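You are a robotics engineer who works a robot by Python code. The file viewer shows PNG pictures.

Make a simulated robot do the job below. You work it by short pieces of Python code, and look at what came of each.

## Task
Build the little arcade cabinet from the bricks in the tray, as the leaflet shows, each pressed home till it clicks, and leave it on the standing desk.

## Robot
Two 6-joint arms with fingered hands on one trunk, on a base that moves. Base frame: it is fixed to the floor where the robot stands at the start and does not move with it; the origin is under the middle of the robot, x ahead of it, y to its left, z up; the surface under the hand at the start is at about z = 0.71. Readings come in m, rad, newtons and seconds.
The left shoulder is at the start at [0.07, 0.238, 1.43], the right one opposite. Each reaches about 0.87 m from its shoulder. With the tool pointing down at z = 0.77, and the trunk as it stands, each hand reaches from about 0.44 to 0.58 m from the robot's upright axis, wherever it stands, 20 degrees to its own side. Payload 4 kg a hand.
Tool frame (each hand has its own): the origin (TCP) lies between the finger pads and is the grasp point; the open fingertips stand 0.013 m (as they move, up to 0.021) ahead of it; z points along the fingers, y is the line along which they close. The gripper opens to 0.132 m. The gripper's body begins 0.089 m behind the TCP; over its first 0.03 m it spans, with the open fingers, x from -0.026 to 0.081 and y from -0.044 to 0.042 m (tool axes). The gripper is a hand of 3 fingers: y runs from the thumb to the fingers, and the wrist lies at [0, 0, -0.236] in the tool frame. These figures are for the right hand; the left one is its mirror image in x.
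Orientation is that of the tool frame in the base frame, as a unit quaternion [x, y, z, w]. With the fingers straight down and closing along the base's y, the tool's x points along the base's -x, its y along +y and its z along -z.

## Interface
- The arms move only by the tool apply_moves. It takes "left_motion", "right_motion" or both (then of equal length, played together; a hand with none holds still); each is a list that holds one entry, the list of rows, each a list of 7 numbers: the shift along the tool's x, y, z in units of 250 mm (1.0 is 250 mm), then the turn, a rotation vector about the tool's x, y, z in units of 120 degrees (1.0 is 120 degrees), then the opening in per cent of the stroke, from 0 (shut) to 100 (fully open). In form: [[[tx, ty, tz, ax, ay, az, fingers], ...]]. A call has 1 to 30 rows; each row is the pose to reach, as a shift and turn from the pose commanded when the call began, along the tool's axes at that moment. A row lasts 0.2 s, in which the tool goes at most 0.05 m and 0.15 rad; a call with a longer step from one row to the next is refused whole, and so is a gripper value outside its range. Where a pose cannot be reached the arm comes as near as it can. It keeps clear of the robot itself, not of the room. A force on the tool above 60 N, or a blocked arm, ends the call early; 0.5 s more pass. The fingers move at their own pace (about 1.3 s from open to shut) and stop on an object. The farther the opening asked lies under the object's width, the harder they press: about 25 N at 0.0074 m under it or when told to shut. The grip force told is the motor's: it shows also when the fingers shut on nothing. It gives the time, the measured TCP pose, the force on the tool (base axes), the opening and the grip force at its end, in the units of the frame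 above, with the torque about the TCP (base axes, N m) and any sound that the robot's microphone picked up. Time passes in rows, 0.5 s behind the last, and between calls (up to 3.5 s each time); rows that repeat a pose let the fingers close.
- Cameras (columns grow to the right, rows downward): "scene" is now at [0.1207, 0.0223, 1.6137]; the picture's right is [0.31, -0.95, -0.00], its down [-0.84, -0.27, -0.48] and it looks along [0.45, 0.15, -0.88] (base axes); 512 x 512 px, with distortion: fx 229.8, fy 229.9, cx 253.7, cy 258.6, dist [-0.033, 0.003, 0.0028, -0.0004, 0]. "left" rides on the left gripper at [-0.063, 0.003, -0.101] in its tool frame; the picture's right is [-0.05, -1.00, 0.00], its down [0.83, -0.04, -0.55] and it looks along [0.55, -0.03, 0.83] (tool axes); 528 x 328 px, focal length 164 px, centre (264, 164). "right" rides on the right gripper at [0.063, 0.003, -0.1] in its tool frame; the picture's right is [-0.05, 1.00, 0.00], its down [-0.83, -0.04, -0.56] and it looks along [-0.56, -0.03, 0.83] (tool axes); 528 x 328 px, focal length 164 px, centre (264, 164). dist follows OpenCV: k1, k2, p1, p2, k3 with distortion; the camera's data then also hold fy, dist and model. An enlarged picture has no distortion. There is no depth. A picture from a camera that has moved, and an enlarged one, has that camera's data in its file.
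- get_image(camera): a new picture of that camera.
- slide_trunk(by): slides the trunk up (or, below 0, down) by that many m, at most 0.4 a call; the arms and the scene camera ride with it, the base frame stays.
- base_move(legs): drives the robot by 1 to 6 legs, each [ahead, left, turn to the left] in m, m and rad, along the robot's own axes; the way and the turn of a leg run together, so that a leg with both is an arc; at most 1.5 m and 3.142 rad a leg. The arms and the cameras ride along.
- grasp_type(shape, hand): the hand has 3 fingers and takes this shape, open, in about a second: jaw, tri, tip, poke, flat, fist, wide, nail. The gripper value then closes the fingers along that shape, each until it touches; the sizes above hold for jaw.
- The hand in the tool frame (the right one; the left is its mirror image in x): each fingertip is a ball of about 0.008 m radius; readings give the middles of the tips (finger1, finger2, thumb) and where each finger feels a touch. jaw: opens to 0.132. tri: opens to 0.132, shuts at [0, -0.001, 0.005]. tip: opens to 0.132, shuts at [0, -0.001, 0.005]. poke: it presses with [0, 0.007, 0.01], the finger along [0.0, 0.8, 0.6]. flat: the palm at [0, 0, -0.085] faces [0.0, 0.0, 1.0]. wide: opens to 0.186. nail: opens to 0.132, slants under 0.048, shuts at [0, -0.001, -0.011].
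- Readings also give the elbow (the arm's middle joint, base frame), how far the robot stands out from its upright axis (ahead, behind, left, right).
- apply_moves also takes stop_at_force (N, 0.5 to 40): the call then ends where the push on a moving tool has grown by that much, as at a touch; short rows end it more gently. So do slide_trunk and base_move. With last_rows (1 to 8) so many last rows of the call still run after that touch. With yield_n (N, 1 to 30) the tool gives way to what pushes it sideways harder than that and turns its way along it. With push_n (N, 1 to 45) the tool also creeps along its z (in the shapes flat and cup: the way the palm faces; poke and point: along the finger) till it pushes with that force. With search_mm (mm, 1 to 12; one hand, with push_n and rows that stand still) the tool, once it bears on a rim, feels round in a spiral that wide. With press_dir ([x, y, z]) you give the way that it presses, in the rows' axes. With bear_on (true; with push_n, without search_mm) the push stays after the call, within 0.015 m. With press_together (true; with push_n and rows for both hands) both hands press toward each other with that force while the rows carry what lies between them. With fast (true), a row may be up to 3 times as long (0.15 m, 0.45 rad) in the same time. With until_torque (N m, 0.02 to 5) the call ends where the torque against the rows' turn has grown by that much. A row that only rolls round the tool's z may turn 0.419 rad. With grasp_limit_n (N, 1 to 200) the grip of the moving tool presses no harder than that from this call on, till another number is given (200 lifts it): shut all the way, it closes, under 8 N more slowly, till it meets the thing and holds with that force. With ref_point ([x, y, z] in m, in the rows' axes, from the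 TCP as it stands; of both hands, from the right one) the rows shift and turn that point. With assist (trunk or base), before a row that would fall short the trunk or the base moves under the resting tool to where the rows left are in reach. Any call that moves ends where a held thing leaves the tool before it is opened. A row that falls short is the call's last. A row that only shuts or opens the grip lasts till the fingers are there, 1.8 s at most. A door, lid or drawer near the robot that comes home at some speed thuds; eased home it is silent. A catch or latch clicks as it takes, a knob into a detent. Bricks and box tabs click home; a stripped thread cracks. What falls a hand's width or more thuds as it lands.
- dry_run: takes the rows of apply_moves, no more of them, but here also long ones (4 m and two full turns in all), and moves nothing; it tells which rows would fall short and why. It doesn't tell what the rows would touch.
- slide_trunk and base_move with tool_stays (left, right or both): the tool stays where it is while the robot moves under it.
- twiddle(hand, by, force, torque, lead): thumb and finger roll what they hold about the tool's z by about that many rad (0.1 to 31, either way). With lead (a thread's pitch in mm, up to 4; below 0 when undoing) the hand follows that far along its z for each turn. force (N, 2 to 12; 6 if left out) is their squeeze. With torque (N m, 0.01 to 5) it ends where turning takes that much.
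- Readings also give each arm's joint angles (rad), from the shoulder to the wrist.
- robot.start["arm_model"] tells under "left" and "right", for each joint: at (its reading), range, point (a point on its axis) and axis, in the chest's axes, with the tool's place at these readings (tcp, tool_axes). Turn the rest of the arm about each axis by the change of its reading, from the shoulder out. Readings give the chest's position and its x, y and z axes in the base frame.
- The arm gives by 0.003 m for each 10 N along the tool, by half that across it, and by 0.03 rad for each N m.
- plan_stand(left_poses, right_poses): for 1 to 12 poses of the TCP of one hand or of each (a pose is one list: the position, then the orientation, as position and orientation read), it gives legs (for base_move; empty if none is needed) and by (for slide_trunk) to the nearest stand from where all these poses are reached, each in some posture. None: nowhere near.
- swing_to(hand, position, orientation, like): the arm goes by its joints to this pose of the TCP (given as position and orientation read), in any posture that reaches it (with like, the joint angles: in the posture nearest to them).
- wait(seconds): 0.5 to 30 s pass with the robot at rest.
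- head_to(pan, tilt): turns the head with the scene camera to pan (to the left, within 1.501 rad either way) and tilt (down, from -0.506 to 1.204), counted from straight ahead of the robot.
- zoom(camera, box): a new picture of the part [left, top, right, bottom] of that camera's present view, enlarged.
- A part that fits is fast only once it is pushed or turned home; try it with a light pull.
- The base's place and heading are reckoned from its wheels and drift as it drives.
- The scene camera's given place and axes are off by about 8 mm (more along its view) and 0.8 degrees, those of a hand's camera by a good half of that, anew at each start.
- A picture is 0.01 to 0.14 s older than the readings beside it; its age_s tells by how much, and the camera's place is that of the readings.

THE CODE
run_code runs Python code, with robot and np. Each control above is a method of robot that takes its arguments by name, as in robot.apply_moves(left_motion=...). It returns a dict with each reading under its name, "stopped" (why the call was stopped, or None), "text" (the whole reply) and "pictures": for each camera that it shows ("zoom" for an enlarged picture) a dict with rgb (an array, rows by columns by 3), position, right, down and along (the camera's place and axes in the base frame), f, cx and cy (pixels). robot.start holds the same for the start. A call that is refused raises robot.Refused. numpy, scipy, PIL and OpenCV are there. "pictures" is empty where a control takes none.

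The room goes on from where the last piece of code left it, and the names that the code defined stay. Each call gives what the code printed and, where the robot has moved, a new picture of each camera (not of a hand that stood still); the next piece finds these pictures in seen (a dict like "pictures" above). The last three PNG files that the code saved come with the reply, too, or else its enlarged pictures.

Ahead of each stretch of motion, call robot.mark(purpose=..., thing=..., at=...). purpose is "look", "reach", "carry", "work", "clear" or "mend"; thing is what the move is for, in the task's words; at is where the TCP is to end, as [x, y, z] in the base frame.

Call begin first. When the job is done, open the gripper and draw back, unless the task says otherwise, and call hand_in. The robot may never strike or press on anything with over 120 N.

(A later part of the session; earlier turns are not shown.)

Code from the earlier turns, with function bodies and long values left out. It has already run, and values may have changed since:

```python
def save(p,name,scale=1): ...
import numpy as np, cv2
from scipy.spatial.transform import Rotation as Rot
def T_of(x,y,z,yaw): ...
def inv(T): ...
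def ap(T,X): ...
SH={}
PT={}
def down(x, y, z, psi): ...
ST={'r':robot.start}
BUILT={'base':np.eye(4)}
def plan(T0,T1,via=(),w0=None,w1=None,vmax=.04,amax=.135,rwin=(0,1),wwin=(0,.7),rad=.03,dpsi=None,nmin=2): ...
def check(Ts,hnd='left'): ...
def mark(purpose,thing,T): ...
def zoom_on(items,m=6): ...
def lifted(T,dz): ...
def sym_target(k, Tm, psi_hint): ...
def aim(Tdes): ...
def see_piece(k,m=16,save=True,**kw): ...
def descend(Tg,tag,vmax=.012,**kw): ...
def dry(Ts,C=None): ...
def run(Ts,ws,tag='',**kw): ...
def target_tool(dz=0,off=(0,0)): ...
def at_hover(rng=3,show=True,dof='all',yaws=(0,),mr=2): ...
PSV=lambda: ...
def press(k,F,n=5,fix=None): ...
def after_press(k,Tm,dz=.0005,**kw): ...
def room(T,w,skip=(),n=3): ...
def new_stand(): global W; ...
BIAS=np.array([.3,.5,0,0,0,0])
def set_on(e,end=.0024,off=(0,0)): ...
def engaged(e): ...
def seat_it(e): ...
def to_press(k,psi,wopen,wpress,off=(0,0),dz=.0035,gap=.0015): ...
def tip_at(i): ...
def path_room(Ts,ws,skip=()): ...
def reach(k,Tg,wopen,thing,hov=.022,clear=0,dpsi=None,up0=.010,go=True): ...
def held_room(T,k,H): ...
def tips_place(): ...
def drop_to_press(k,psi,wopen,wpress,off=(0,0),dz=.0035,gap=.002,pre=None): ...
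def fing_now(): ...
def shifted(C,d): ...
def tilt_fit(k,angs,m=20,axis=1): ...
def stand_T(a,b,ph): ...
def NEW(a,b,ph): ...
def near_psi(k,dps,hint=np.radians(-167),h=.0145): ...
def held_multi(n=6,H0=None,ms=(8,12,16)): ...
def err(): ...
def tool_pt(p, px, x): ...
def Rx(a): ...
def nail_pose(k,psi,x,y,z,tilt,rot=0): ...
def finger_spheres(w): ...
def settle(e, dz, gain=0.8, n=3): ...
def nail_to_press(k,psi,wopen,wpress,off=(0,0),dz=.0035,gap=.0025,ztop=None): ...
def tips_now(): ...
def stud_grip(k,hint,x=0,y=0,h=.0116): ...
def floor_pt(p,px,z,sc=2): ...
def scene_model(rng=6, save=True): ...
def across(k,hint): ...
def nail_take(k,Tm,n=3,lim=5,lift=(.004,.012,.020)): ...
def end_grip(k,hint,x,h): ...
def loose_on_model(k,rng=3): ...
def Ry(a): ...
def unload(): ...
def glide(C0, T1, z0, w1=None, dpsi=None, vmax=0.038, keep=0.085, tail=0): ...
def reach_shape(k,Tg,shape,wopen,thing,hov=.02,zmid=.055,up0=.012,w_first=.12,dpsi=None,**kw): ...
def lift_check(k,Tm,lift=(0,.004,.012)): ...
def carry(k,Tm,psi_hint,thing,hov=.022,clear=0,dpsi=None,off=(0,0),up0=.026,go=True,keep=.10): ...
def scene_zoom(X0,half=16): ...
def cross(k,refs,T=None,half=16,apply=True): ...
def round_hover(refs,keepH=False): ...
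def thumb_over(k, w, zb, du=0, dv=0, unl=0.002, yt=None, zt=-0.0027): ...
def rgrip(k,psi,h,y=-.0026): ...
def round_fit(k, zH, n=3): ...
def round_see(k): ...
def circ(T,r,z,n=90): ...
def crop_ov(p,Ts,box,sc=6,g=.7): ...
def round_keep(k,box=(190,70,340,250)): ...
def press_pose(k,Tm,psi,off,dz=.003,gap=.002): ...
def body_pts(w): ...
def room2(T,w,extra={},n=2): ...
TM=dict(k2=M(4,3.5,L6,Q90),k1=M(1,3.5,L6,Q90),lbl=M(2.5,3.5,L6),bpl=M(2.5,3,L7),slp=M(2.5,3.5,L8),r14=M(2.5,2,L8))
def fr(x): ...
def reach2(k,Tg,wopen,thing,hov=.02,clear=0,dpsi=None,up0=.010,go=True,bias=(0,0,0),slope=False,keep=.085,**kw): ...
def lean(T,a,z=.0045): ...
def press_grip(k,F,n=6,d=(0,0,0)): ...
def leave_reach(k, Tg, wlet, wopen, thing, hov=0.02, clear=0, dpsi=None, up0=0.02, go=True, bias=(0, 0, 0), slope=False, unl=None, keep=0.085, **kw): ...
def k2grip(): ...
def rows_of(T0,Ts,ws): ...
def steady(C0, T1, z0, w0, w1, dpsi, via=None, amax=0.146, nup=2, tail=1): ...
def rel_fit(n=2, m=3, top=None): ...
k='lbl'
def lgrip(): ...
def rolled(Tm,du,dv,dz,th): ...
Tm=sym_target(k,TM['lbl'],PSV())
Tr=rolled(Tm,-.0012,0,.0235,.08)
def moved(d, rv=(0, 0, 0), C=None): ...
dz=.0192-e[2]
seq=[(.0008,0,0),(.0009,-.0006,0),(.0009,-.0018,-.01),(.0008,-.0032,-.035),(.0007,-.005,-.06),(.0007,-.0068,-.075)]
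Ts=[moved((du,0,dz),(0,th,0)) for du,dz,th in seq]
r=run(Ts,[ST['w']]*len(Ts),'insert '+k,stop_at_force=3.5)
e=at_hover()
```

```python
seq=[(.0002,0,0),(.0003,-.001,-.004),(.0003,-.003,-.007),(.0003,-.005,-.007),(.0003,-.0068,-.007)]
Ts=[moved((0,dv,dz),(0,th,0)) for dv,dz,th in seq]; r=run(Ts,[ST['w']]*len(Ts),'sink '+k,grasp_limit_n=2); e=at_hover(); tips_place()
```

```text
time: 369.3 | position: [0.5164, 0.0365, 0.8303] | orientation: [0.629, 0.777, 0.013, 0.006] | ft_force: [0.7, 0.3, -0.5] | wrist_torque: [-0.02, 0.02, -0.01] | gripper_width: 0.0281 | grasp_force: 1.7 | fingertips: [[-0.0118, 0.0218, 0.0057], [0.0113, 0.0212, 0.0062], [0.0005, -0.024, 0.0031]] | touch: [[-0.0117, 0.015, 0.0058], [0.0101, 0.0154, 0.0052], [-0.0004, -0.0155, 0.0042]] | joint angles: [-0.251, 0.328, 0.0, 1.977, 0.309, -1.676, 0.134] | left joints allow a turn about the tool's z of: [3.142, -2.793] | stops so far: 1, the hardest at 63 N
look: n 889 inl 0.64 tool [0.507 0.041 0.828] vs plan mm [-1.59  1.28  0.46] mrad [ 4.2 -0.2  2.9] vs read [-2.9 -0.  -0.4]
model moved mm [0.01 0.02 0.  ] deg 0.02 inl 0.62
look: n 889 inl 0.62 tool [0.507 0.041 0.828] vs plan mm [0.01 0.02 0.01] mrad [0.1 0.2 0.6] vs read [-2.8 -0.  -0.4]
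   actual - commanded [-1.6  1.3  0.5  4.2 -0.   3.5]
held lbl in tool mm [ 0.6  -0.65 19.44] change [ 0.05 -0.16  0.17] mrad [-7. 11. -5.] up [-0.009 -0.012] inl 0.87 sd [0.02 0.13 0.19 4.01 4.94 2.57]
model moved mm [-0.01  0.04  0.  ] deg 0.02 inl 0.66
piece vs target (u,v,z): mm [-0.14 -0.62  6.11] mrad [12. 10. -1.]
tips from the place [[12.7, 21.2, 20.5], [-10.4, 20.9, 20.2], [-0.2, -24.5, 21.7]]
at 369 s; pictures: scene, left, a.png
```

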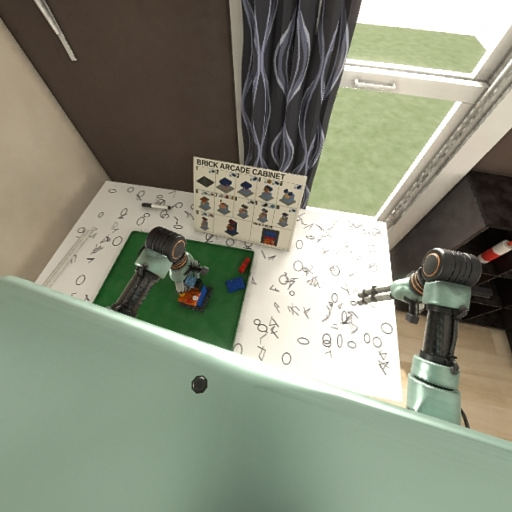

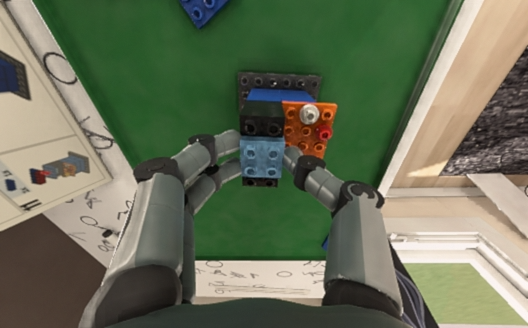

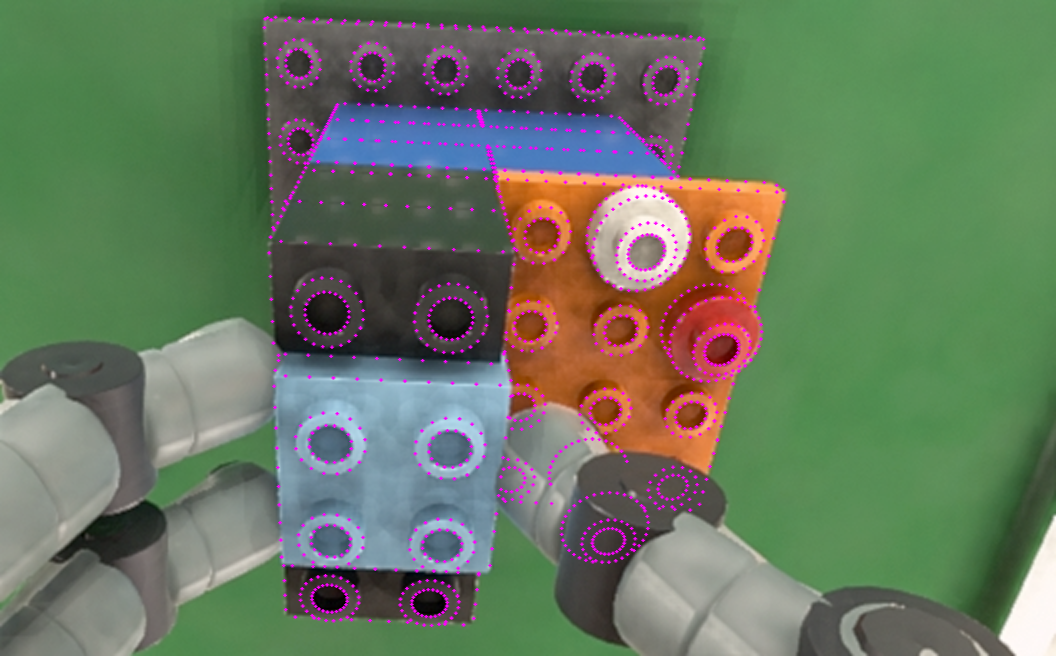

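```python
Ts=[moved((0,.0005,dz),(-.004,0,0)) for dz in (-.0008,-.002,-.0032)]; r=run(Ts,[ST['w']]*len(Ts),'set '+k); e=at_hover(); tips_place()
```

```text
time: 370.3 | position: [0.5161, 0.0368, 0.827] | orientation: [0.629, 0.777, 0.013, 0.006] | ft_force: [-0.8, -1.2, 1.8] | wrist_torque: [-0.02, -0.02, 0.02] | gripper_width: 0.0281 | grasp_force: 2.2 | fingertips: [[-0.0118, 0.0218, 0.0057], [0.0117, 0.0223, 0.0056], [0.0005, -0.024, 0.0031]] | touch: [[-0.0126, 0.0149, 0.0049], [0.0114, 0.0153, 0.0054], [0.0003, -0.0168, 0.0041]] | joint angles: [-0.25, 0.328, 0.0, 1.965, 0.307, -1.667, 0.131] | left joints allow a turn about the tool's z of: [3.142, -2.793] | stops so far: 1, the hardest at 63 N
look: n 887 inl 0.64 tool [0.508 0.042 0.825] vs plan mm [-1.23  1.4   0.77] mrad [ 6.  -2.9  1.8] vs read [-1.8  0.6  0.2]
model moved mm [-0.03  0.02  0.  ] deg 0.02 inl 0.62
look: n 884 inl 0.64 tool [0.508 0.042 0.825] vs plan mm [-0.02  0.02 -0.01] mrad [0.  0.1 0.3] vs read [-1.8  0.6  0.2]
   actual - commanded [-1.3  1.4  0.8  6.  -2.8  2.1]
held lbl in tool mm [ 0.3  -0.91 19.04] change [-0.29 -0.26 -0.41] mrad [  8. -10.  -3.] up [-0.002 -0.002] inl 0.88 sd [0.02 0.13 0.19 3.91 4.8  2.39]
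model moved mm [0.02 0.01 0.  ] deg -0.01 inl 0.65
piece vs target (u,v,z): mm [0.11 0.   3.6 ] mrad [2. 1. 0.]
tips from the place [[12.7, 22.1, 17.5], [-10.8, 23.0, 17.9], [-0.3, -23.6, 18.8]]
at 370 s; pictures: scene, a.png
```

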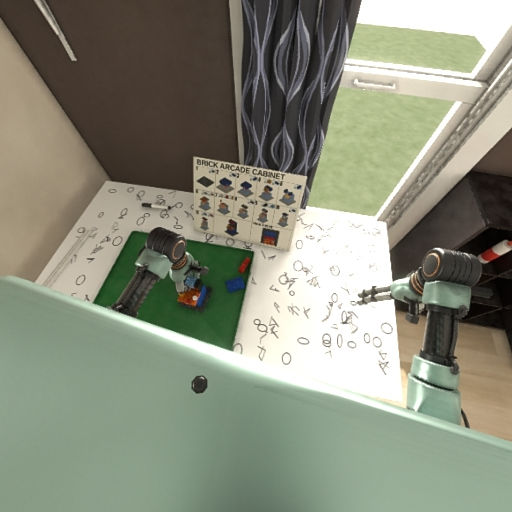

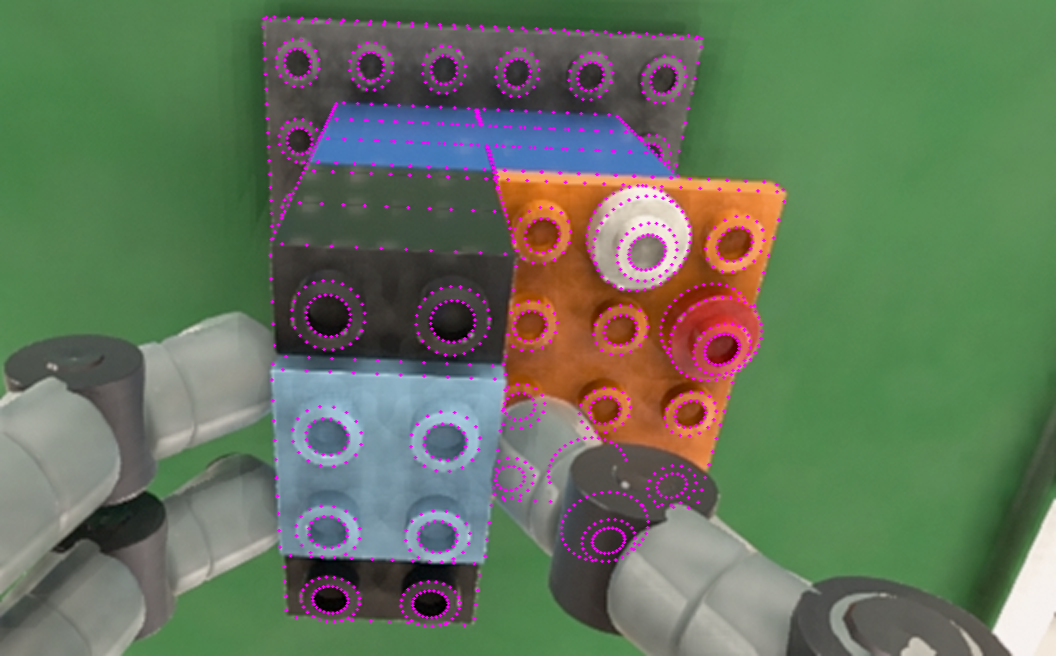

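```python
C0=ST['C']; ST['D'][2]=.4; ST['D'][3:]*=.5; Tt=PT['base']@ST['Tm']; wp=.020
A=aim(down(*Tt[:2,3],Tt[2,3]+.0410,PSV())@T_of(0,wp/2+.0088,0,0))
T2,w2=plan(C0,A,via=[[*C0[:2,3],A[2,3]+.002],[*A[:2,3],A[2,3]+.002]],vmax=.010,rad=.004,rwin=(.2,1))
zc=[T[2,3]>A[2,3]-.002 for T in T2]; ws=[wp if z_ else .040 for z_ in zc]; print(ws)
mark('work',ST['thing'],lifted(A,-.008)); r=run([C0]+T2,[.040]+ws,'to press '+k,grasp_limit_n=200); ST['held']=None
T,e=after_press(k,ST['Tm'],dz=.0035)
```

```text
[0.04, 0.04, 0.02, 0.02, 0.02, 0.02]
time: 373.0 | position: [0.5341, 0.0417, 0.8455] | orientation: [0.622, 0.783, 0.0, 0.0] | ft_force: [-0.4, -0.3, 0.1] | wrist_torque: [0.0, 0.01, -0.01] | gripper_width: 0.0196 | grasp_force: 0.0 | fingertips: [[-0.0118, 0.0181, 0.0048], [0.012, 0.0186, 0.0053], [0.0001, -0.019, 0.0039]] | joint angles: [-0.164, 0.33, 0.0, 1.946, 0.332, -1.761, 0.145] | left joints allow a turn about the tool's z of: [3.142, -2.793] | stops so far: 1, the hardest at 63 N
look: n 882 inl 0.58 tool [0.525 0.046 0.843] vs plan mm [-1.7   0.89 -0.01] mrad [ 4.1 -3.1  2.8] vs read [-2.3  0.2  0. ]
model moved mm [ 0.01 -0.02  0.  ] deg 0.02 inl 0.55
look: n 870 inl 0.58 tool [0.525 0.046 0.843] vs plan mm [ 0.01 -0.01  0.02] mrad [-0.  -0.   0.4] vs read [-2.2  0.2  0. ]
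   actual - commanded [-1.7  0.9  0.   4.1 -3.1  3.2]
model moved mm [-0.01 -0.02  0.  ] deg 0.04 inl 0.56
model moved mm [-0.01  0.    0.  ] deg -0.04 inl 0.56
look: n 874 inl 0.59 tool [0.525 0.046 0.843] vs plan mm [-0.03 -0.02 -0.02] mrad [ 0.  -0.1 -0.1] vs read [-2.3  0.2  0. ]
model moved mm [ 0.02 -0.02  0.  ] deg 0.02 inl 0.57
look: n 875 inl 0.58 tool [0.525 0.046 0.843] vs plan mm [ 0.01 -0.01 -0.01] mrad [0.  0.1 0.4] vs read [-2.3  0.1 -0. ]
   actual - commanded [-1.7  0.9 -0.   4.2 -3.1  3.5]
model moved mm [-0.01 -0.02  0.  ] deg 0.04 inl 0.56
lbl seat: mm [-0.04 -0.02  3.45] mrad [-2.  4. -2.] inl 0.88 sd [0.04 0.14 0.24 6.18 3.39 2.38]
tips in model frame, from the place: [[12.2, 36.4, 35.8], [-11.6, 36.8, 35.3], [0.3, -0.7, 36.6]]
at 373 s; pictures: scene, left, a.png
```

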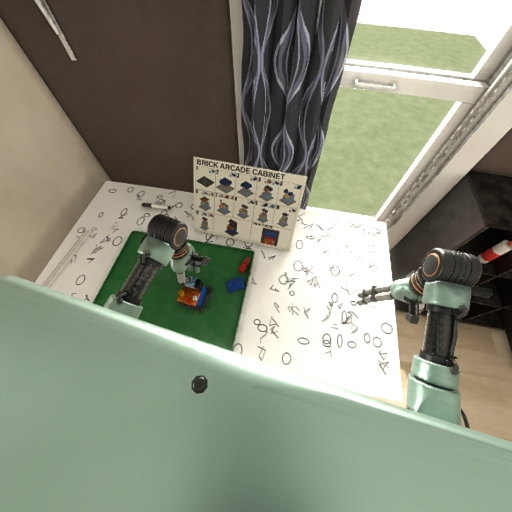

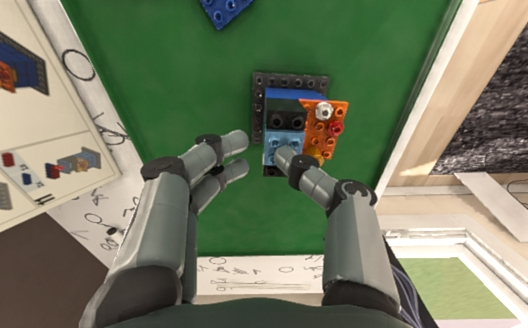

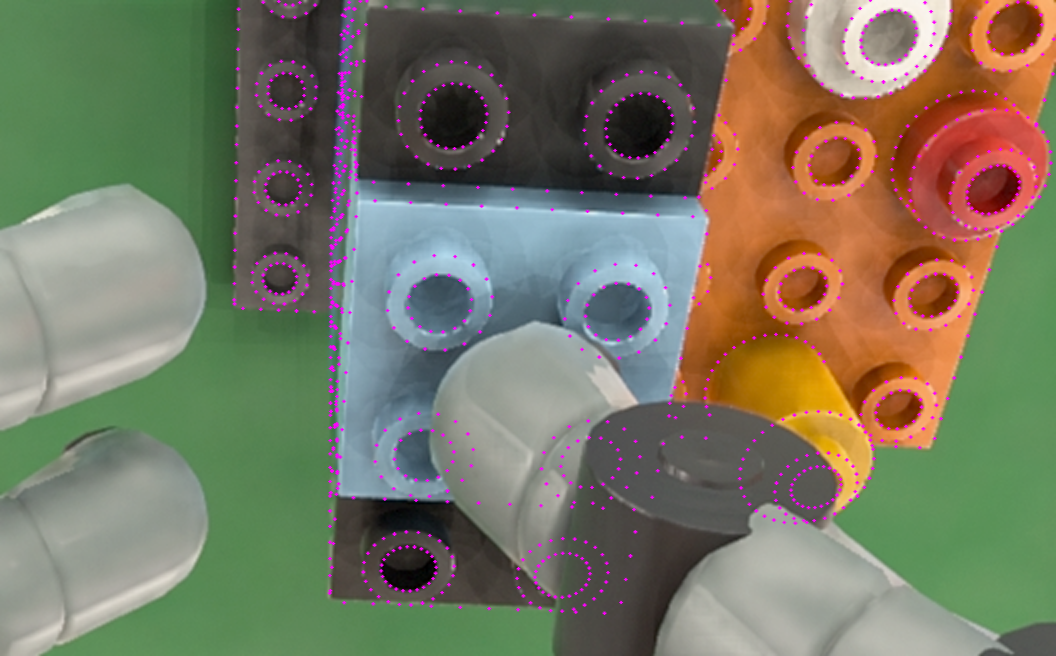

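```python
r=press(k,20,n=6); T,e=after_press(k,ST['Tm'],dz=.0005)
```

```text
time: 374.6 | position: [0.5338, 0.041, 0.8367] | orientation: [0.624, 0.782, 0.0, -0.003] | ft_force: [-2.4, 2.9, 20.7] | mean force: [-1.34, 0.91, 12.85] | wrist_torque: [-0.07, 0.39, -0.05] | gripper_width: 0.0209 | grasp_force: 0.0 | fingertips: [[-0.0118, 0.0181, 0.0048], [0.012, 0.0186, 0.0053], [0.0004, -0.0188, 0.0025]] | touch: [-, -, [-0.0009, -0.021, 0.0126]] | joint angles: [-0.154, 0.314, 0.0, 1.909, 0.312, -1.745, 0.126] | left joints allow a turn about the tool's z of: [3.142, -2.793] | heard: click | stops so far: 1, the hardest at 63 N
look: n 878 inl 0.61 tool [0.526 0.046 0.835] vs plan mm [-0.89  1.13  0.66] mrad [-0.  -1.1  2.7] vs read [-1.8  0.9 -0.1]
model moved mm [ 0.03 -0.01  0.  ] deg 0.01 inl 0.57
   actual - commanded [-0.9  1.3  8.9  0.9  4.7 -2.8]
model moved mm [-0.03  0.01  0.  ] deg -0.01 inl 0.56
model moved mm [ 0.   -0.01  0.  ] deg -0.01 inl 0.55
look: n 873 inl 0.61 tool [0.526 0.046 0.835] vs plan mm [ 0.01 -0.03  0.01] mrad [-0.1 -0.1 -0.2] vs read [-1.8  0.9 -0.1]
model moved mm [ 0.01 -0.01  0.  ] deg 0.01 inl 0.57
   actual - commanded [-0.9  1.3  8.9  0.8  4.6 -3. ]
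model moved mm [0. 0. 0.] deg 0.00 inl 0.57
lbl seat: mm [-0.03  0.01 -0.06] mrad [-6.  1. -3.] inl 0.86 sd [0.04 0.14 0.23 6.92 3.43 2.4 ]
tips in model frame, from the place: [[12.0, 37.2, 27.5], [-11.8, 37.7, 27.1], [-0.2, 0.3, 30.0]]
at 375 s; pictures: scene, left, a.png
```

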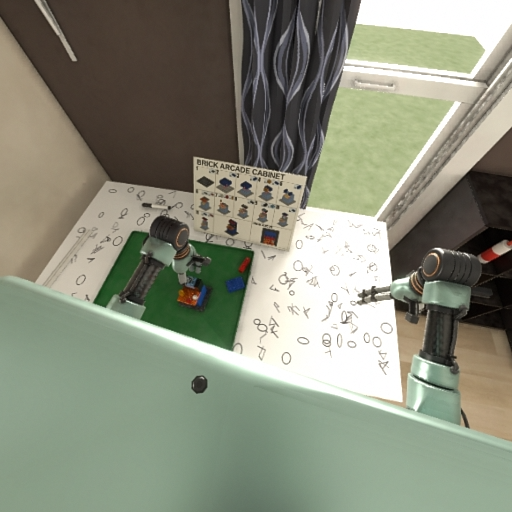

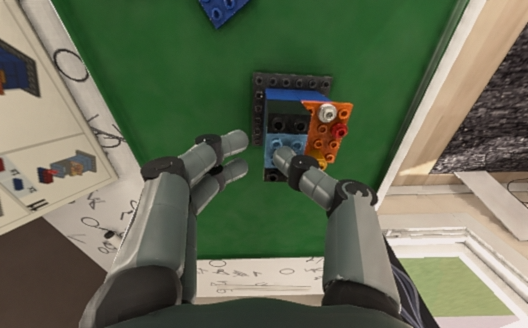

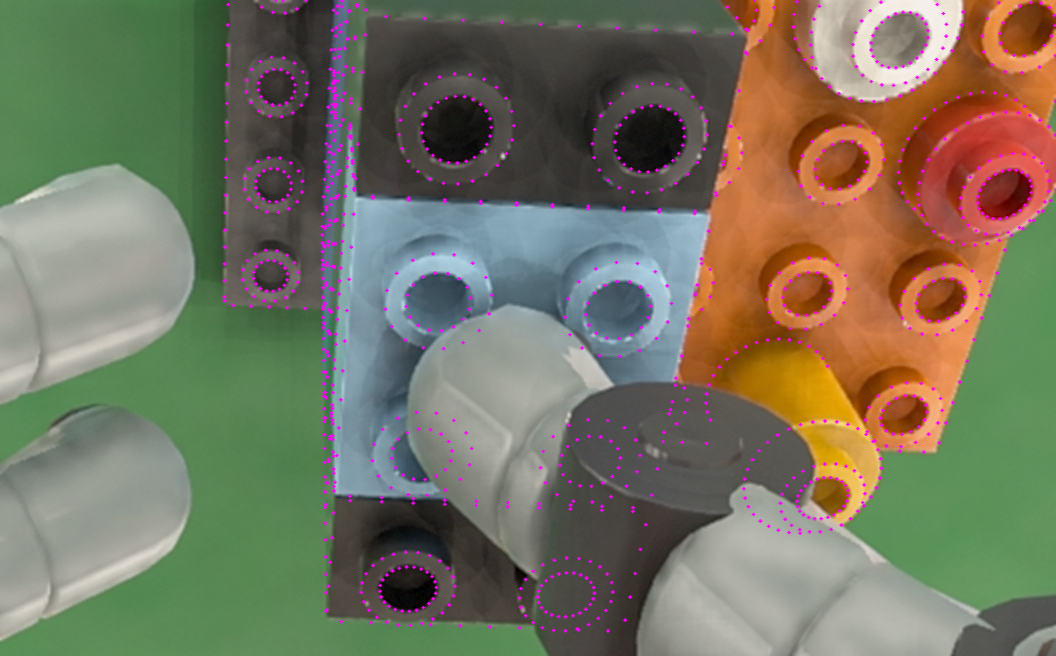

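```python
BUILT['lbl']=ST['Tm'].copy()
k='bpl'
sh0=ST['shape']; ST['shape']='nail'
for hint in (-42,138):
    psi=across(k,np.radians(hint))
    for x in (-.008,-.004,0,.004,.008):
        T=nail_pose(k,psi,x,.0004,-.0022,-.01); print(round(np.degrees(psi)),x,fr(room(T,.0475,skip=(k,),n=2)),room2(T,.0475,n=1))
ST['shape']=sh0
psi=across(k,np.radians(-42)); Tg=nail_pose(k,psi,0,.0004,-.0022,-.01)
print('open hand at mid',fr(room(lifted(Tg,.05),.132,n=2)),room2(lifted(Tg,.055),.132))
for nm,T in [('grip',Tg),('mid',lifted(Tg,.057)),('high',lifted(Tg,.14))]:
    print(nm,check([T])[:2], dry([T])[:200])
Tp=down(*(PT['base']@TM['bpl'])[:3,3],PSV())
for dz in (0,.03): print('place',dz,check([lifted(Tp,dz)])[:2],dry([lifted(Tp,dz)])[:200])
p=zoom_on([(SH['lbl'],PT['base']@BUILT['lbl'])],m=40); save(p,'a.png')
```

```text
-42 -0.008 [('rim', -0.1), ('r14', 0.3)] []
-42 -0.004 [('rim', 2.2), ('r14', 3.9)] [('kbr', 84.5)]
-42 0 [('rim', 4.9), ('r14', 7.7)] [('kbr', 80.5)]
-42 0.004 [('rim', 7.9), ('r14', 11.6)] [('kbr', 76.5)]
-42 0.008 [('rim', 11.0), ('r14', 15.5)] [('kbr', 72.5)]
138 -0.008 [('rim', 4.9), ('r14', 26.5)] [('kbr', 18.5)]
138 -0.004 [('rim', 2.8), ('r14', 22.5)] [('kbr', 22.3)]
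138 0 [('rim', 0.8), ('r14', 18.6)] [('kbr', 26.2)]
138 0.004 [('rim', -1.9), ('r14', 14.6)] [('kbr', 30.1)]
138 0.008 [('rim', -3.5), ('r14', 10.8)] [('kbr', 34.0)]
open hand at mid [('rim', 24.9), ('r14', 31.2)] [('k2', 87.0), ('kbr', 96.0)]
grip (np.float64(1.1244006087867126e-06), array([1.201, 0.293, 1.188, 2.747, 0.636, 2.335])) every row is in reach
mid (np.float64(1.8660868779149636e-07), array([1.165, 0.273, 0.965, 2.729, 0.451, 2.36 ])) every row is in reach
high (np.float64(1.0735228634331024e-05), array([1.173, 0.236, 0.713, 2.687, 0.195, 2.403])) every row is in reach
place 0 (np.float64(5.643470501121802e-06), array([0.905, 0.739, 0.572, 2.532, 0.33 , 2.856])) every row is in reach
place 0.03 (np.float64(1.5534343430472256e-05), array([0.911, 0.783, 0.487, 2.485, 0.251, 2.809])) every row is in reach
at 375 s; pictures: scene, a.png
```

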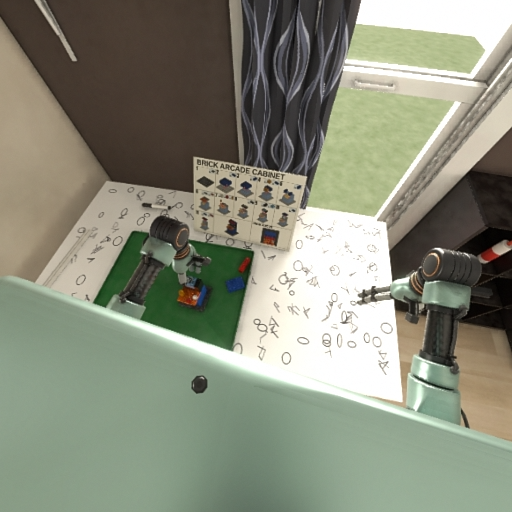

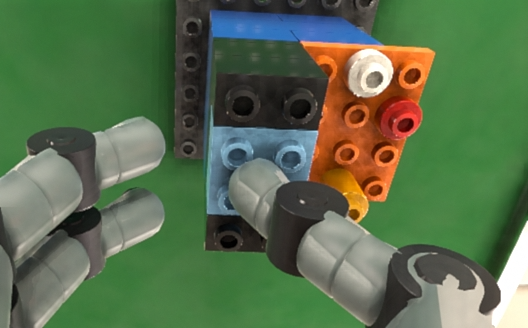

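```python
r=reach_shape(k,Tg,'nail',.0475,'blue 3x4 plate',hov=.017,zmid=.057,up0=.010)
see_piece(k,m=12); Tg=nail_pose(k,across(k,psi),0,.0004,-.0022,-.01); print('want',((inv(lifted(Tg,.017))@PT[k])[:3,3]*1000).round(2), ST['D'])
```

```text
rows 5 7 least room ('k2', 26.9) [('rim', np.float64(27.1))]
time: 380.8 | position: [0.6091, -0.0694, 0.7293] | orientation: [0.358, 0.934, 0.006, 0.001] | ft_force: [-0.3, 0.2, -0.5] | wrist_torque: [0.02, 0.01, -0.01] | gripper_width: 0.0483 | grasp_force: 0.1 | fingertips: [[-0.0118, 0.0322, -0.0111], [0.012, 0.0307, -0.0114], [-0.0005, -0.0329, -0.0129]] | joint angles: [0.019, -0.124, 0.0, 1.421, -0.134, -1.433, 0.656] | left joints allow a turn about the tool's z of: [3.665, -2.269] | stops so far: 1, the hardest at 63 N
look: n 654 inl 0.93 tool [ 0.602 -0.063  0.727] vs plan mm [-2.07  1.94 -0.47] mrad [ 3.8  1.4 -2.3] vs read [-0.8  1.7 -0.5]
   actual - commanded [-2.1  1.9 -0.5  3.8  1.4 -2.3]
bpl moved mm [-0.  0.  0.] deg -0.06 inl 0.93
   in tool mm [-1.03  0.38 14.33]
want [ 0.   -0.55 14.8 ] [-2.066  1.939 -0.469  3.77   1.403 -2.266]
at 381 s; pictures: scene, left, a.png
```

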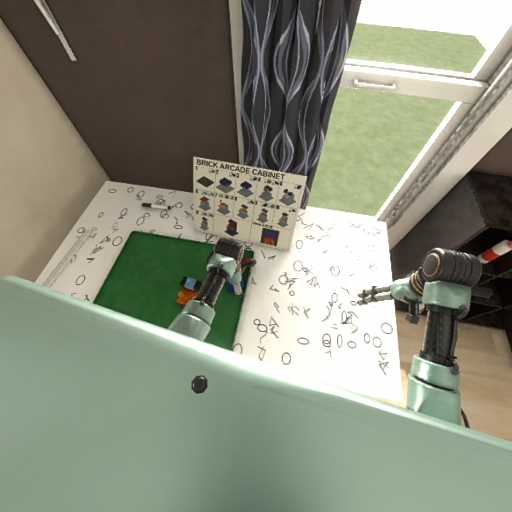

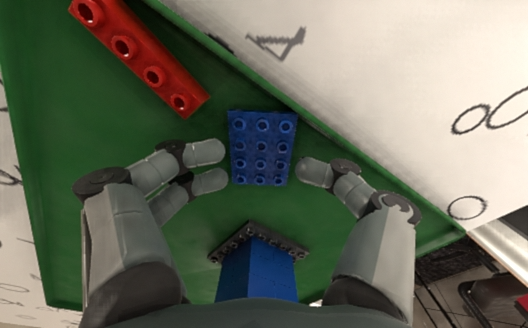

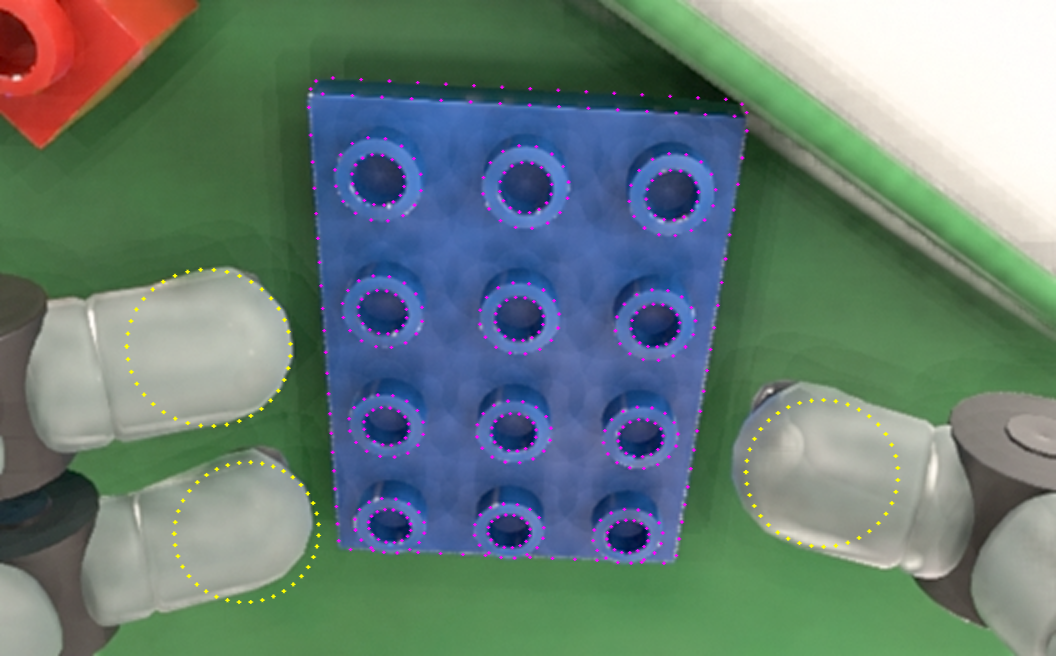

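```python
Tg=nail_pose(k,across(k,psi),.0005,.0001,-.0016,-.01); ST['D'][:3]=BIAS[:3]+(ST['D'][:3]-BIAS[:3])*np.array([.75,.75,0])+[0,0,.6]
r=descend(Tg,'down nail',vmax=.007); see_piece(k,m=12); print('want',((inv(Tg)@PT[k])[:3,3]*1000).round(2)); print((ap(inv(PT[k])@ST['T'],np.array(r['left_fingertips']))*1000).round(1))
```

```text
time: 381.9 | position: [0.6111, -0.0691, 0.7144] | orientation: [0.358, 0.934, 0.002, 0.003] | ft_force: [-0.1, 0.1, -0.5] | wrist_torque: [0.02, 0.01, -0.01] | gripper_width: 0.0486 | grasp_force: 0.1 | fingertips: [[-0.0118, 0.0322, -0.0111], [0.0114, 0.0323, -0.0113], [-0.0005, -0.0329, -0.0129]] | joint angles: [0.037, -0.112, 0.0, 1.351, -0.113, -1.379, 0.661] | left joints allow a turn about the tool's z of: [3.665, -2.269] | stops so far: 1, the hardest at 63 N
look: n 644 inl 0.94 tool [ 0.603 -0.062  0.711] vs plan mm [-1.17  2.26  0.61] mrad [-2.3  0.3 -3.4] vs read [-1.7  2.1 -0.1]
   actual - commanded [-1.2  2.3  0.6 -2.3  0.3 -3.4]
bpl moved mm [-0.03 -0.    0.  ] deg -0.02 inl 0.96
   in tool mm [-0.71 -0.82 -1.59]
want [-0.48 -0.1  -1.6 ]
[[ 11.1  32.9   9.8]
 [-12.1  33.1   9.9]
 [ -0.3 -32.2  11.1]]
at 382 s; pictures: scene, left, a.png
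```

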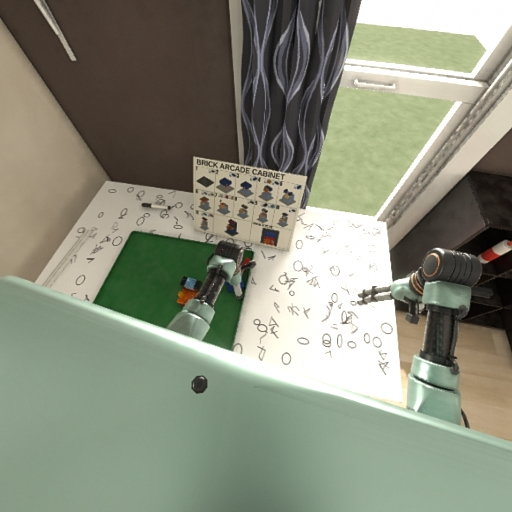

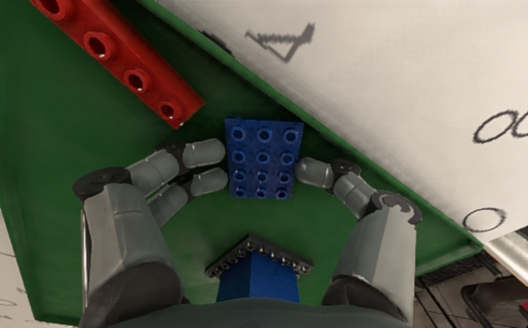

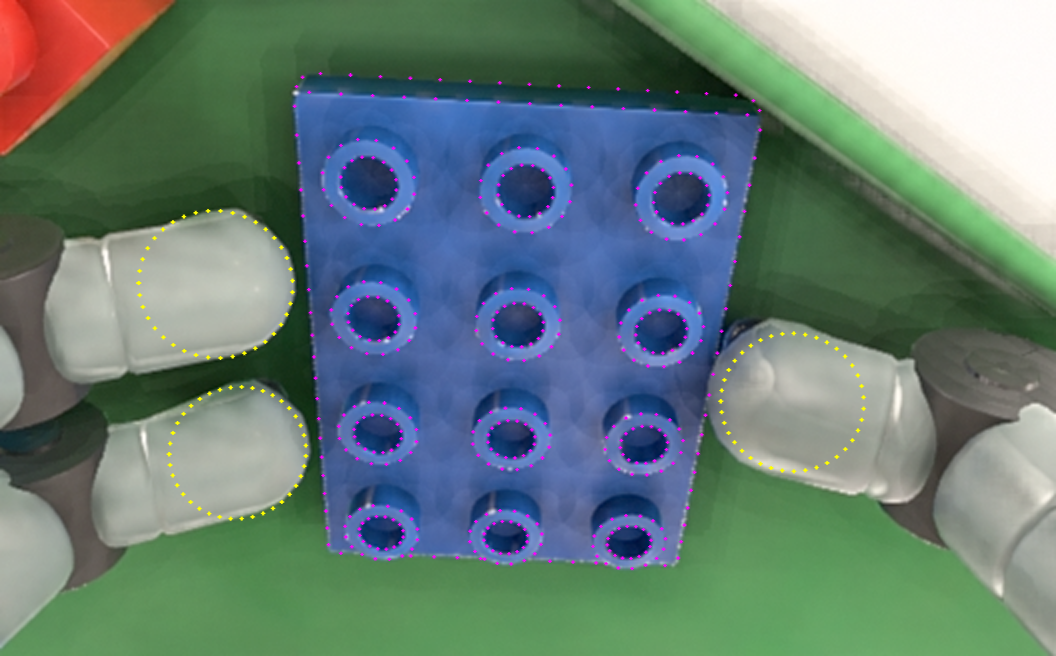

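```python
Tm=TM['bpl']
ok=nail_take(k,Tm,n=3,lim=5,lift=(.003,.008,.015)); print(ok)
```

```text
time: 382.7 | position: [0.6115, -0.0667, 0.712] | orientation: [0.358, 0.934, 0.003, 0.003] | ft_force: [0.4, -0.2, 4.2] | mean force: [0.28, 0.17, 1.04] | wrist_torque: [0.07, 0.01, -0.02] | gripper_width: 0.0486 | grasp_force: 0.1 | fingertips: [[-0.0118, 0.0322, -0.0111], [0.0114, 0.0323, -0.0113], [-0.0005, -0.0329, -0.0129]] | touch: [[-0.0092, 0.0283, -0.0021], [0.0136, 0.028, -0.0032], [0.0016, -0.0297, -0.0042]] | joint angles: [0.037, -0.112, 0.0, 1.346, -0.113, -1.372, 0.661] | left joints allow a turn about the tool's z of: [3.665, -2.269] | stops so far: 1, the hardest at 63 N
look: n 634 inl 0.92 tool [ 0.603 -0.062  0.71 ] vs plan mm [-2.12 -0.04  0.63] mrad [-5.7 -3.7  1.2] vs read [-2.2  0.  -0.3]
   actual - commanded [-0.8  0.9  2.8 -5.1 -2.4 -0. ]
time: 383.6 | position: [0.6116, -0.0669, 0.7124] | orientation: [0.358, 0.934, 0.002, 0.003] | ft_force: [-0.2, -0.2, 2.8] | mean force: [-0.05, 0.14, 4.41] | wrist_torque: [0.01, -0.02, -0.02] | gripper_width: 0.0432 | grasp_force: 5.2 | fingertips: [[-0.0113, 0.0299, -0.0112], [0.0119, 0.0296, -0.0108], [0.001, -0.0296, -0.0118]] | touch: [[-0.0106, 0.0231, -0.0077], [0.0113, 0.0244, -0.0086], [0.0001, -0.0247, -0.0091]] | joint angles: [0.037, -0.112, 0.0, 1.346, -0.113, -1.374, 0.661] | left joints allow a turn about the tool's z of: [3.665, -2.269] | stops so far: 1, the hardest at 63 N
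look: n 176 inl 0.87 tool [ 0.604 -0.062  0.71 ] vs plan mm [0.43 0.38 0.06] mrad [ 2.1  2.1 -3.3] vs read [-1.9  0.6 -0.7]
   actual - commanded [-0.8  1.9  1.5 -0.1 -4.5 -4.4]
held bpl in tool mm [-0.6   0.29 -2.62] change [0.04 1.18 0.02] mrad [ 2. -0.  3.] up [0.001 0.001] inl 0.96 sd [0.05 0.01 0.07 1.79 1.41 0.72]
[[ 10.6  29.6   8.9]
 [-12.6  29.2   8.3]
 [ -1.6 -30.    8.9]]
time: 384.6 | position: [0.6102, -0.0675, 0.7253] | orientation: [0.358, 0.934, 0.002, 0.003] | ft_force: [-1.0, -0.1, -0.5] | wrist_torque: [0.0, -0.01, -0.02] | gripper_width: 0.0421 | grasp_force: 5.2 | fingertips: [[-0.0117, 0.0292, -0.0108], [0.012, 0.0293, -0.0107], [-0.0007, -0.0286, -0.0121]] | touch: [[-0.0118, 0.0246, -0.0042], [0.0126, 0.0256, -0.0037], [-0.0001, -0.0234, -0.0045]] | joint angles: [0.024, -0.115, 0.0, 1.403, -0.117, -1.419, 0.656] | left joints allow a turn about the tool's z of: [3.665, -2.269] | stops so far: 1, the hardest at 63 N
look: n 184 inl 0.92 tool [ 0.603 -0.061  0.723] vs plan mm [-1.4   2.61 -0.61] mrad [-1.4 -4.9 -5.2] vs read [-1.4  2.2  0. ]
   actual - commanded [-1.4  2.6 -0.6 -1.4 -4.9 -5.2]
held bpl in tool mm [-0.67  1.08  0.83] change [-0.07  0.78  3.45] mrad [33. 13. -3.] up [0.033 0.018] inl 0.95 sd [0.05 0.02 0.07 2.04 1.55 0.79]
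[[ 10.8  27.6  13. ]
 [-12.9  27.8  12.4]
 [ -0.3 -30.2  11.7]] height 0.0094
True
at 385 s; pictures: scene, left, a.png
```

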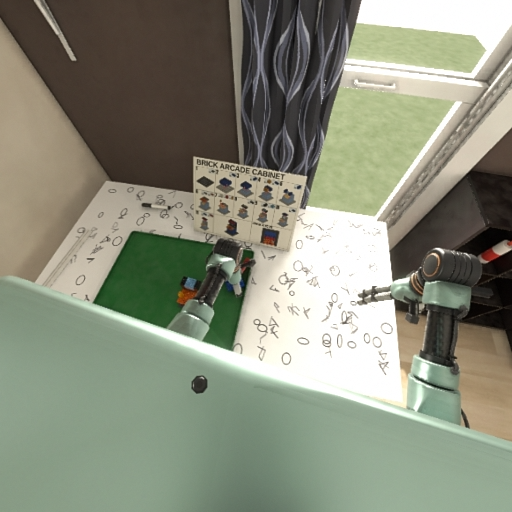

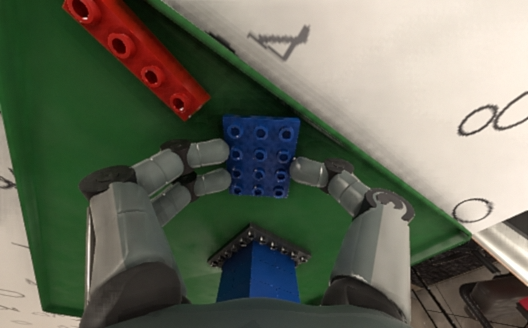

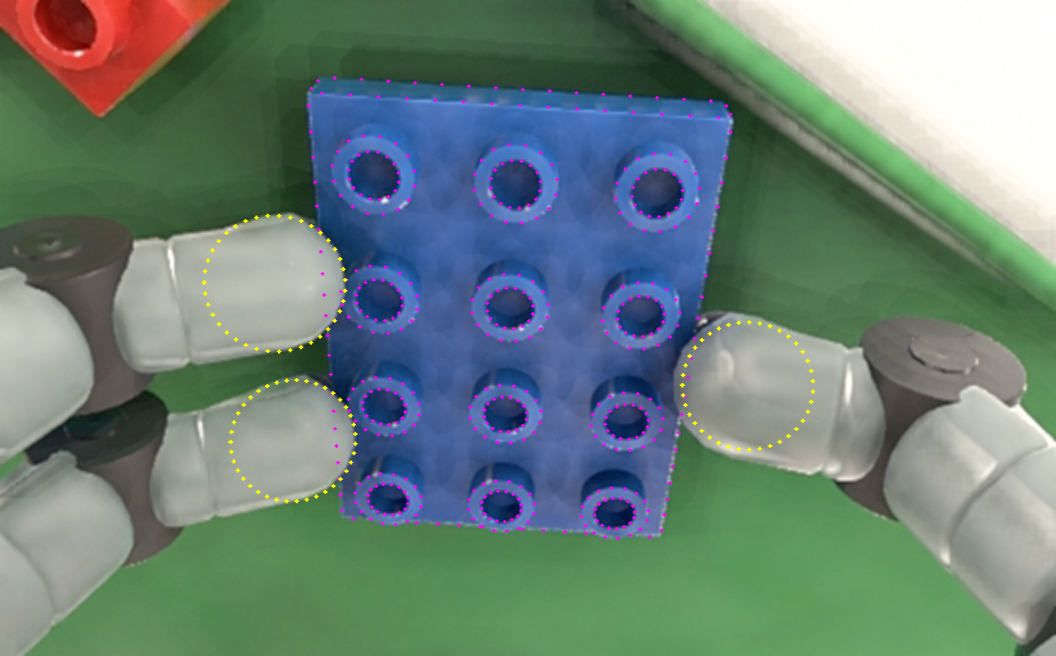

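```python
r=carry(k,Tm,PSV(),'blue 3x4 plate',hov=.011,up0=.018)
if r is not None: e=at_hover(mr=3,yaws=(0,-1.5,1.5)); print((ap(inv(ST['H']),np.array(ST['r']['left_fingertips']))*1000).round(1))
```

```text
rows 9 least room: fingers ('lbl', 12.6) piece ('k1', 6.7) psi -77
time: 386.8 | position: [0.5051, 0.0341, 0.8354] | orientation: [0.626, 0.78, 0.01, 0.019] | ft_force: [-0.7, 0.1, 0.9] | wrist_torque: [-0.01, 0.04, -0.03] | gripper_width: 0.042 | grasp_force: 4.9 | fingertips: [[-0.0117, 0.0292, -0.0108], [0.012, 0.0293, -0.0107], [-0.0007, -0.0286, -0.0121]] | touch: [[-0.015, 0.0255, -0.003], [0.0149, 0.0252, -0.0038], [-0.0005, -0.0226, -0.0043]] | joint angles: [-0.298, 0.387, 0.0, 2.019, 0.384, -1.646, 0.185] | left joints allow a turn about the tool's z of: [3.142, -2.793] | stops so far: 1, the hardest at 63 N
look: n 699 inl 0.67 tool [0.501 0.042 0.832] vs plan mm [ 1.8  2.7 -0.5] mrad [3.3 0.2 6.8] vs read [ 2.7  2.8 -0.7]
model moved mm [ 0.01 -0.01  0.  ] deg 0.01 inl 0.60
   actual - commanded [ 1.8  2.7 -0.5  3.3  0.2  6.8]
held bpl in tool mm [-0.51  1.24  1.2 ] change [0.16 0.16 0.37] mrad [-4.  7. -2.] up [-0.002 -0.011] inl 0.86 sd [0.06 0.02 0.09 2.11 1.77 0.8 ]
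model moved mm [-0.    0.03  0.  ] deg -0.02 inl 0.64
piece vs target (u,v,z): mm [-0.48  3.12  9.83] mrad [ 5. 10. 10.]
[[ 11.   27.5  13.3]
 [-12.7  27.7  12.6]
 [ -0.3 -30.3  12.2]]
at 387 s; pictures: scene, left, a.png
```

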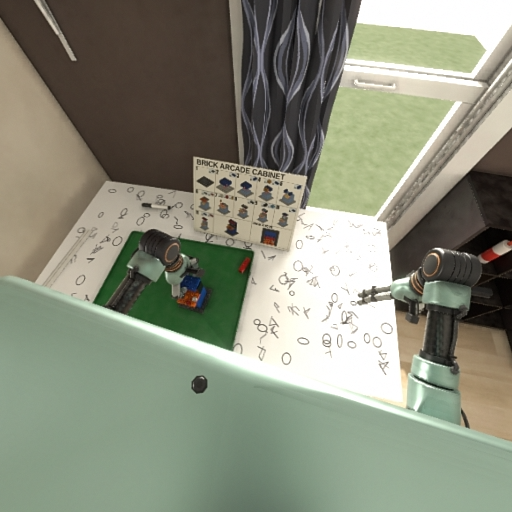

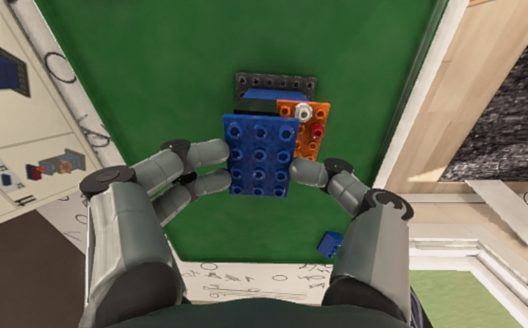

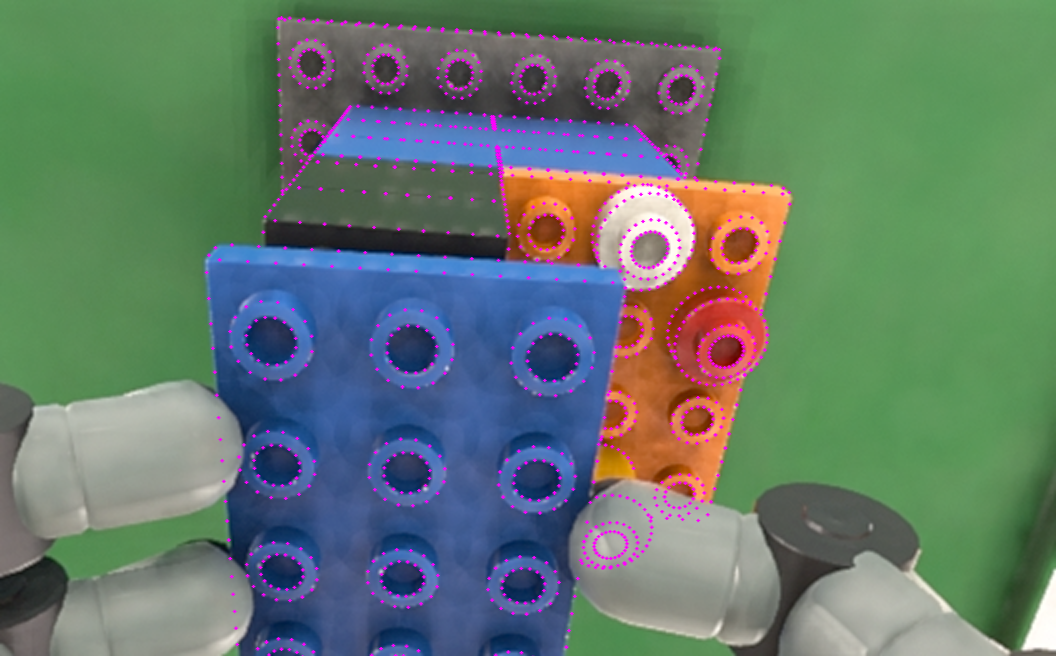

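```python
mark('work',ST['thing'],target_tool(0))
def approach(e,dz,g=.7,n=3,gr=.9,**kw):
    Ts=[moved((-e[0]*g,-e[1]*g,(dz-e[2])*s),-e[3:]*gr) for s in np.linspace(.3,1,n)]; return run(Ts,[ST['w']]*n,'set '+ST['held'],**kw)
r=approach(e,.0058,.72); e=at_hover()
```

```text
time: 387.8 | position: [0.5024, 0.0344, 0.8314] | orientation: [0.625, 0.78, 0.007, 0.024] | ft_force: [0.8, 0.3, -0.5] | wrist_torque: [0.01, 0.0, -0.05] | gripper_width: 0.0418 | grasp_force: 5.3 | fingertips: [[-0.0117, 0.0292, -0.0108], [0.012, 0.0293, -0.0107], [-0.0007, -0.0286, -0.0121]] | touch: [[-0.0128, 0.0243, -0.0024], [0.0139, 0.0251, -0.0031], [-0.0004, -0.0224, -0.0038]] | joint angles: [-0.307, 0.394, 0.0, 2.014, 0.398, -1.627, 0.187] | left joints allow a turn about the tool's z of: [3.142, -2.793] | stops so far: 1, the hardest at 63 N
look: n 681 inl 0.67 tool [0.499 0.041 0.829] vs plan mm [1.82 3.29 0.12] mrad [ 5.  -5.8 16.8] vs read [2.9 2.3 0.5]
model moved mm [ 0. -0.  0.] deg 0.03 inl 0.61
look: n 680 inl 0.67 tool [0.499 0.041 0.829] vs plan mm [ 0. -0.  0.] mrad [0.  0.  0.6] vs read [2.9 2.3 0.5]
   actual - commanded [ 1.8  3.3  0.1  5.  -5.8 17.3]
held bpl in tool mm [-0.59  1.24  1.17] change [-0.08  0.   -0.03] mrad [-0. -4.  0.] up [-0.008  0.001] inl 0.87 sd [0.05 0.02 0.08 2.14 1.7  0.81]
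model moved mm [ 0.03 -0.02  0.  ] deg -0.04 inl 0.65
piece vs target (u,v,z): mm [-0.67  1.03  6.46] mrad [ 7. -3. 11.]
at 388 s; pictures: scene, left, a.png
```

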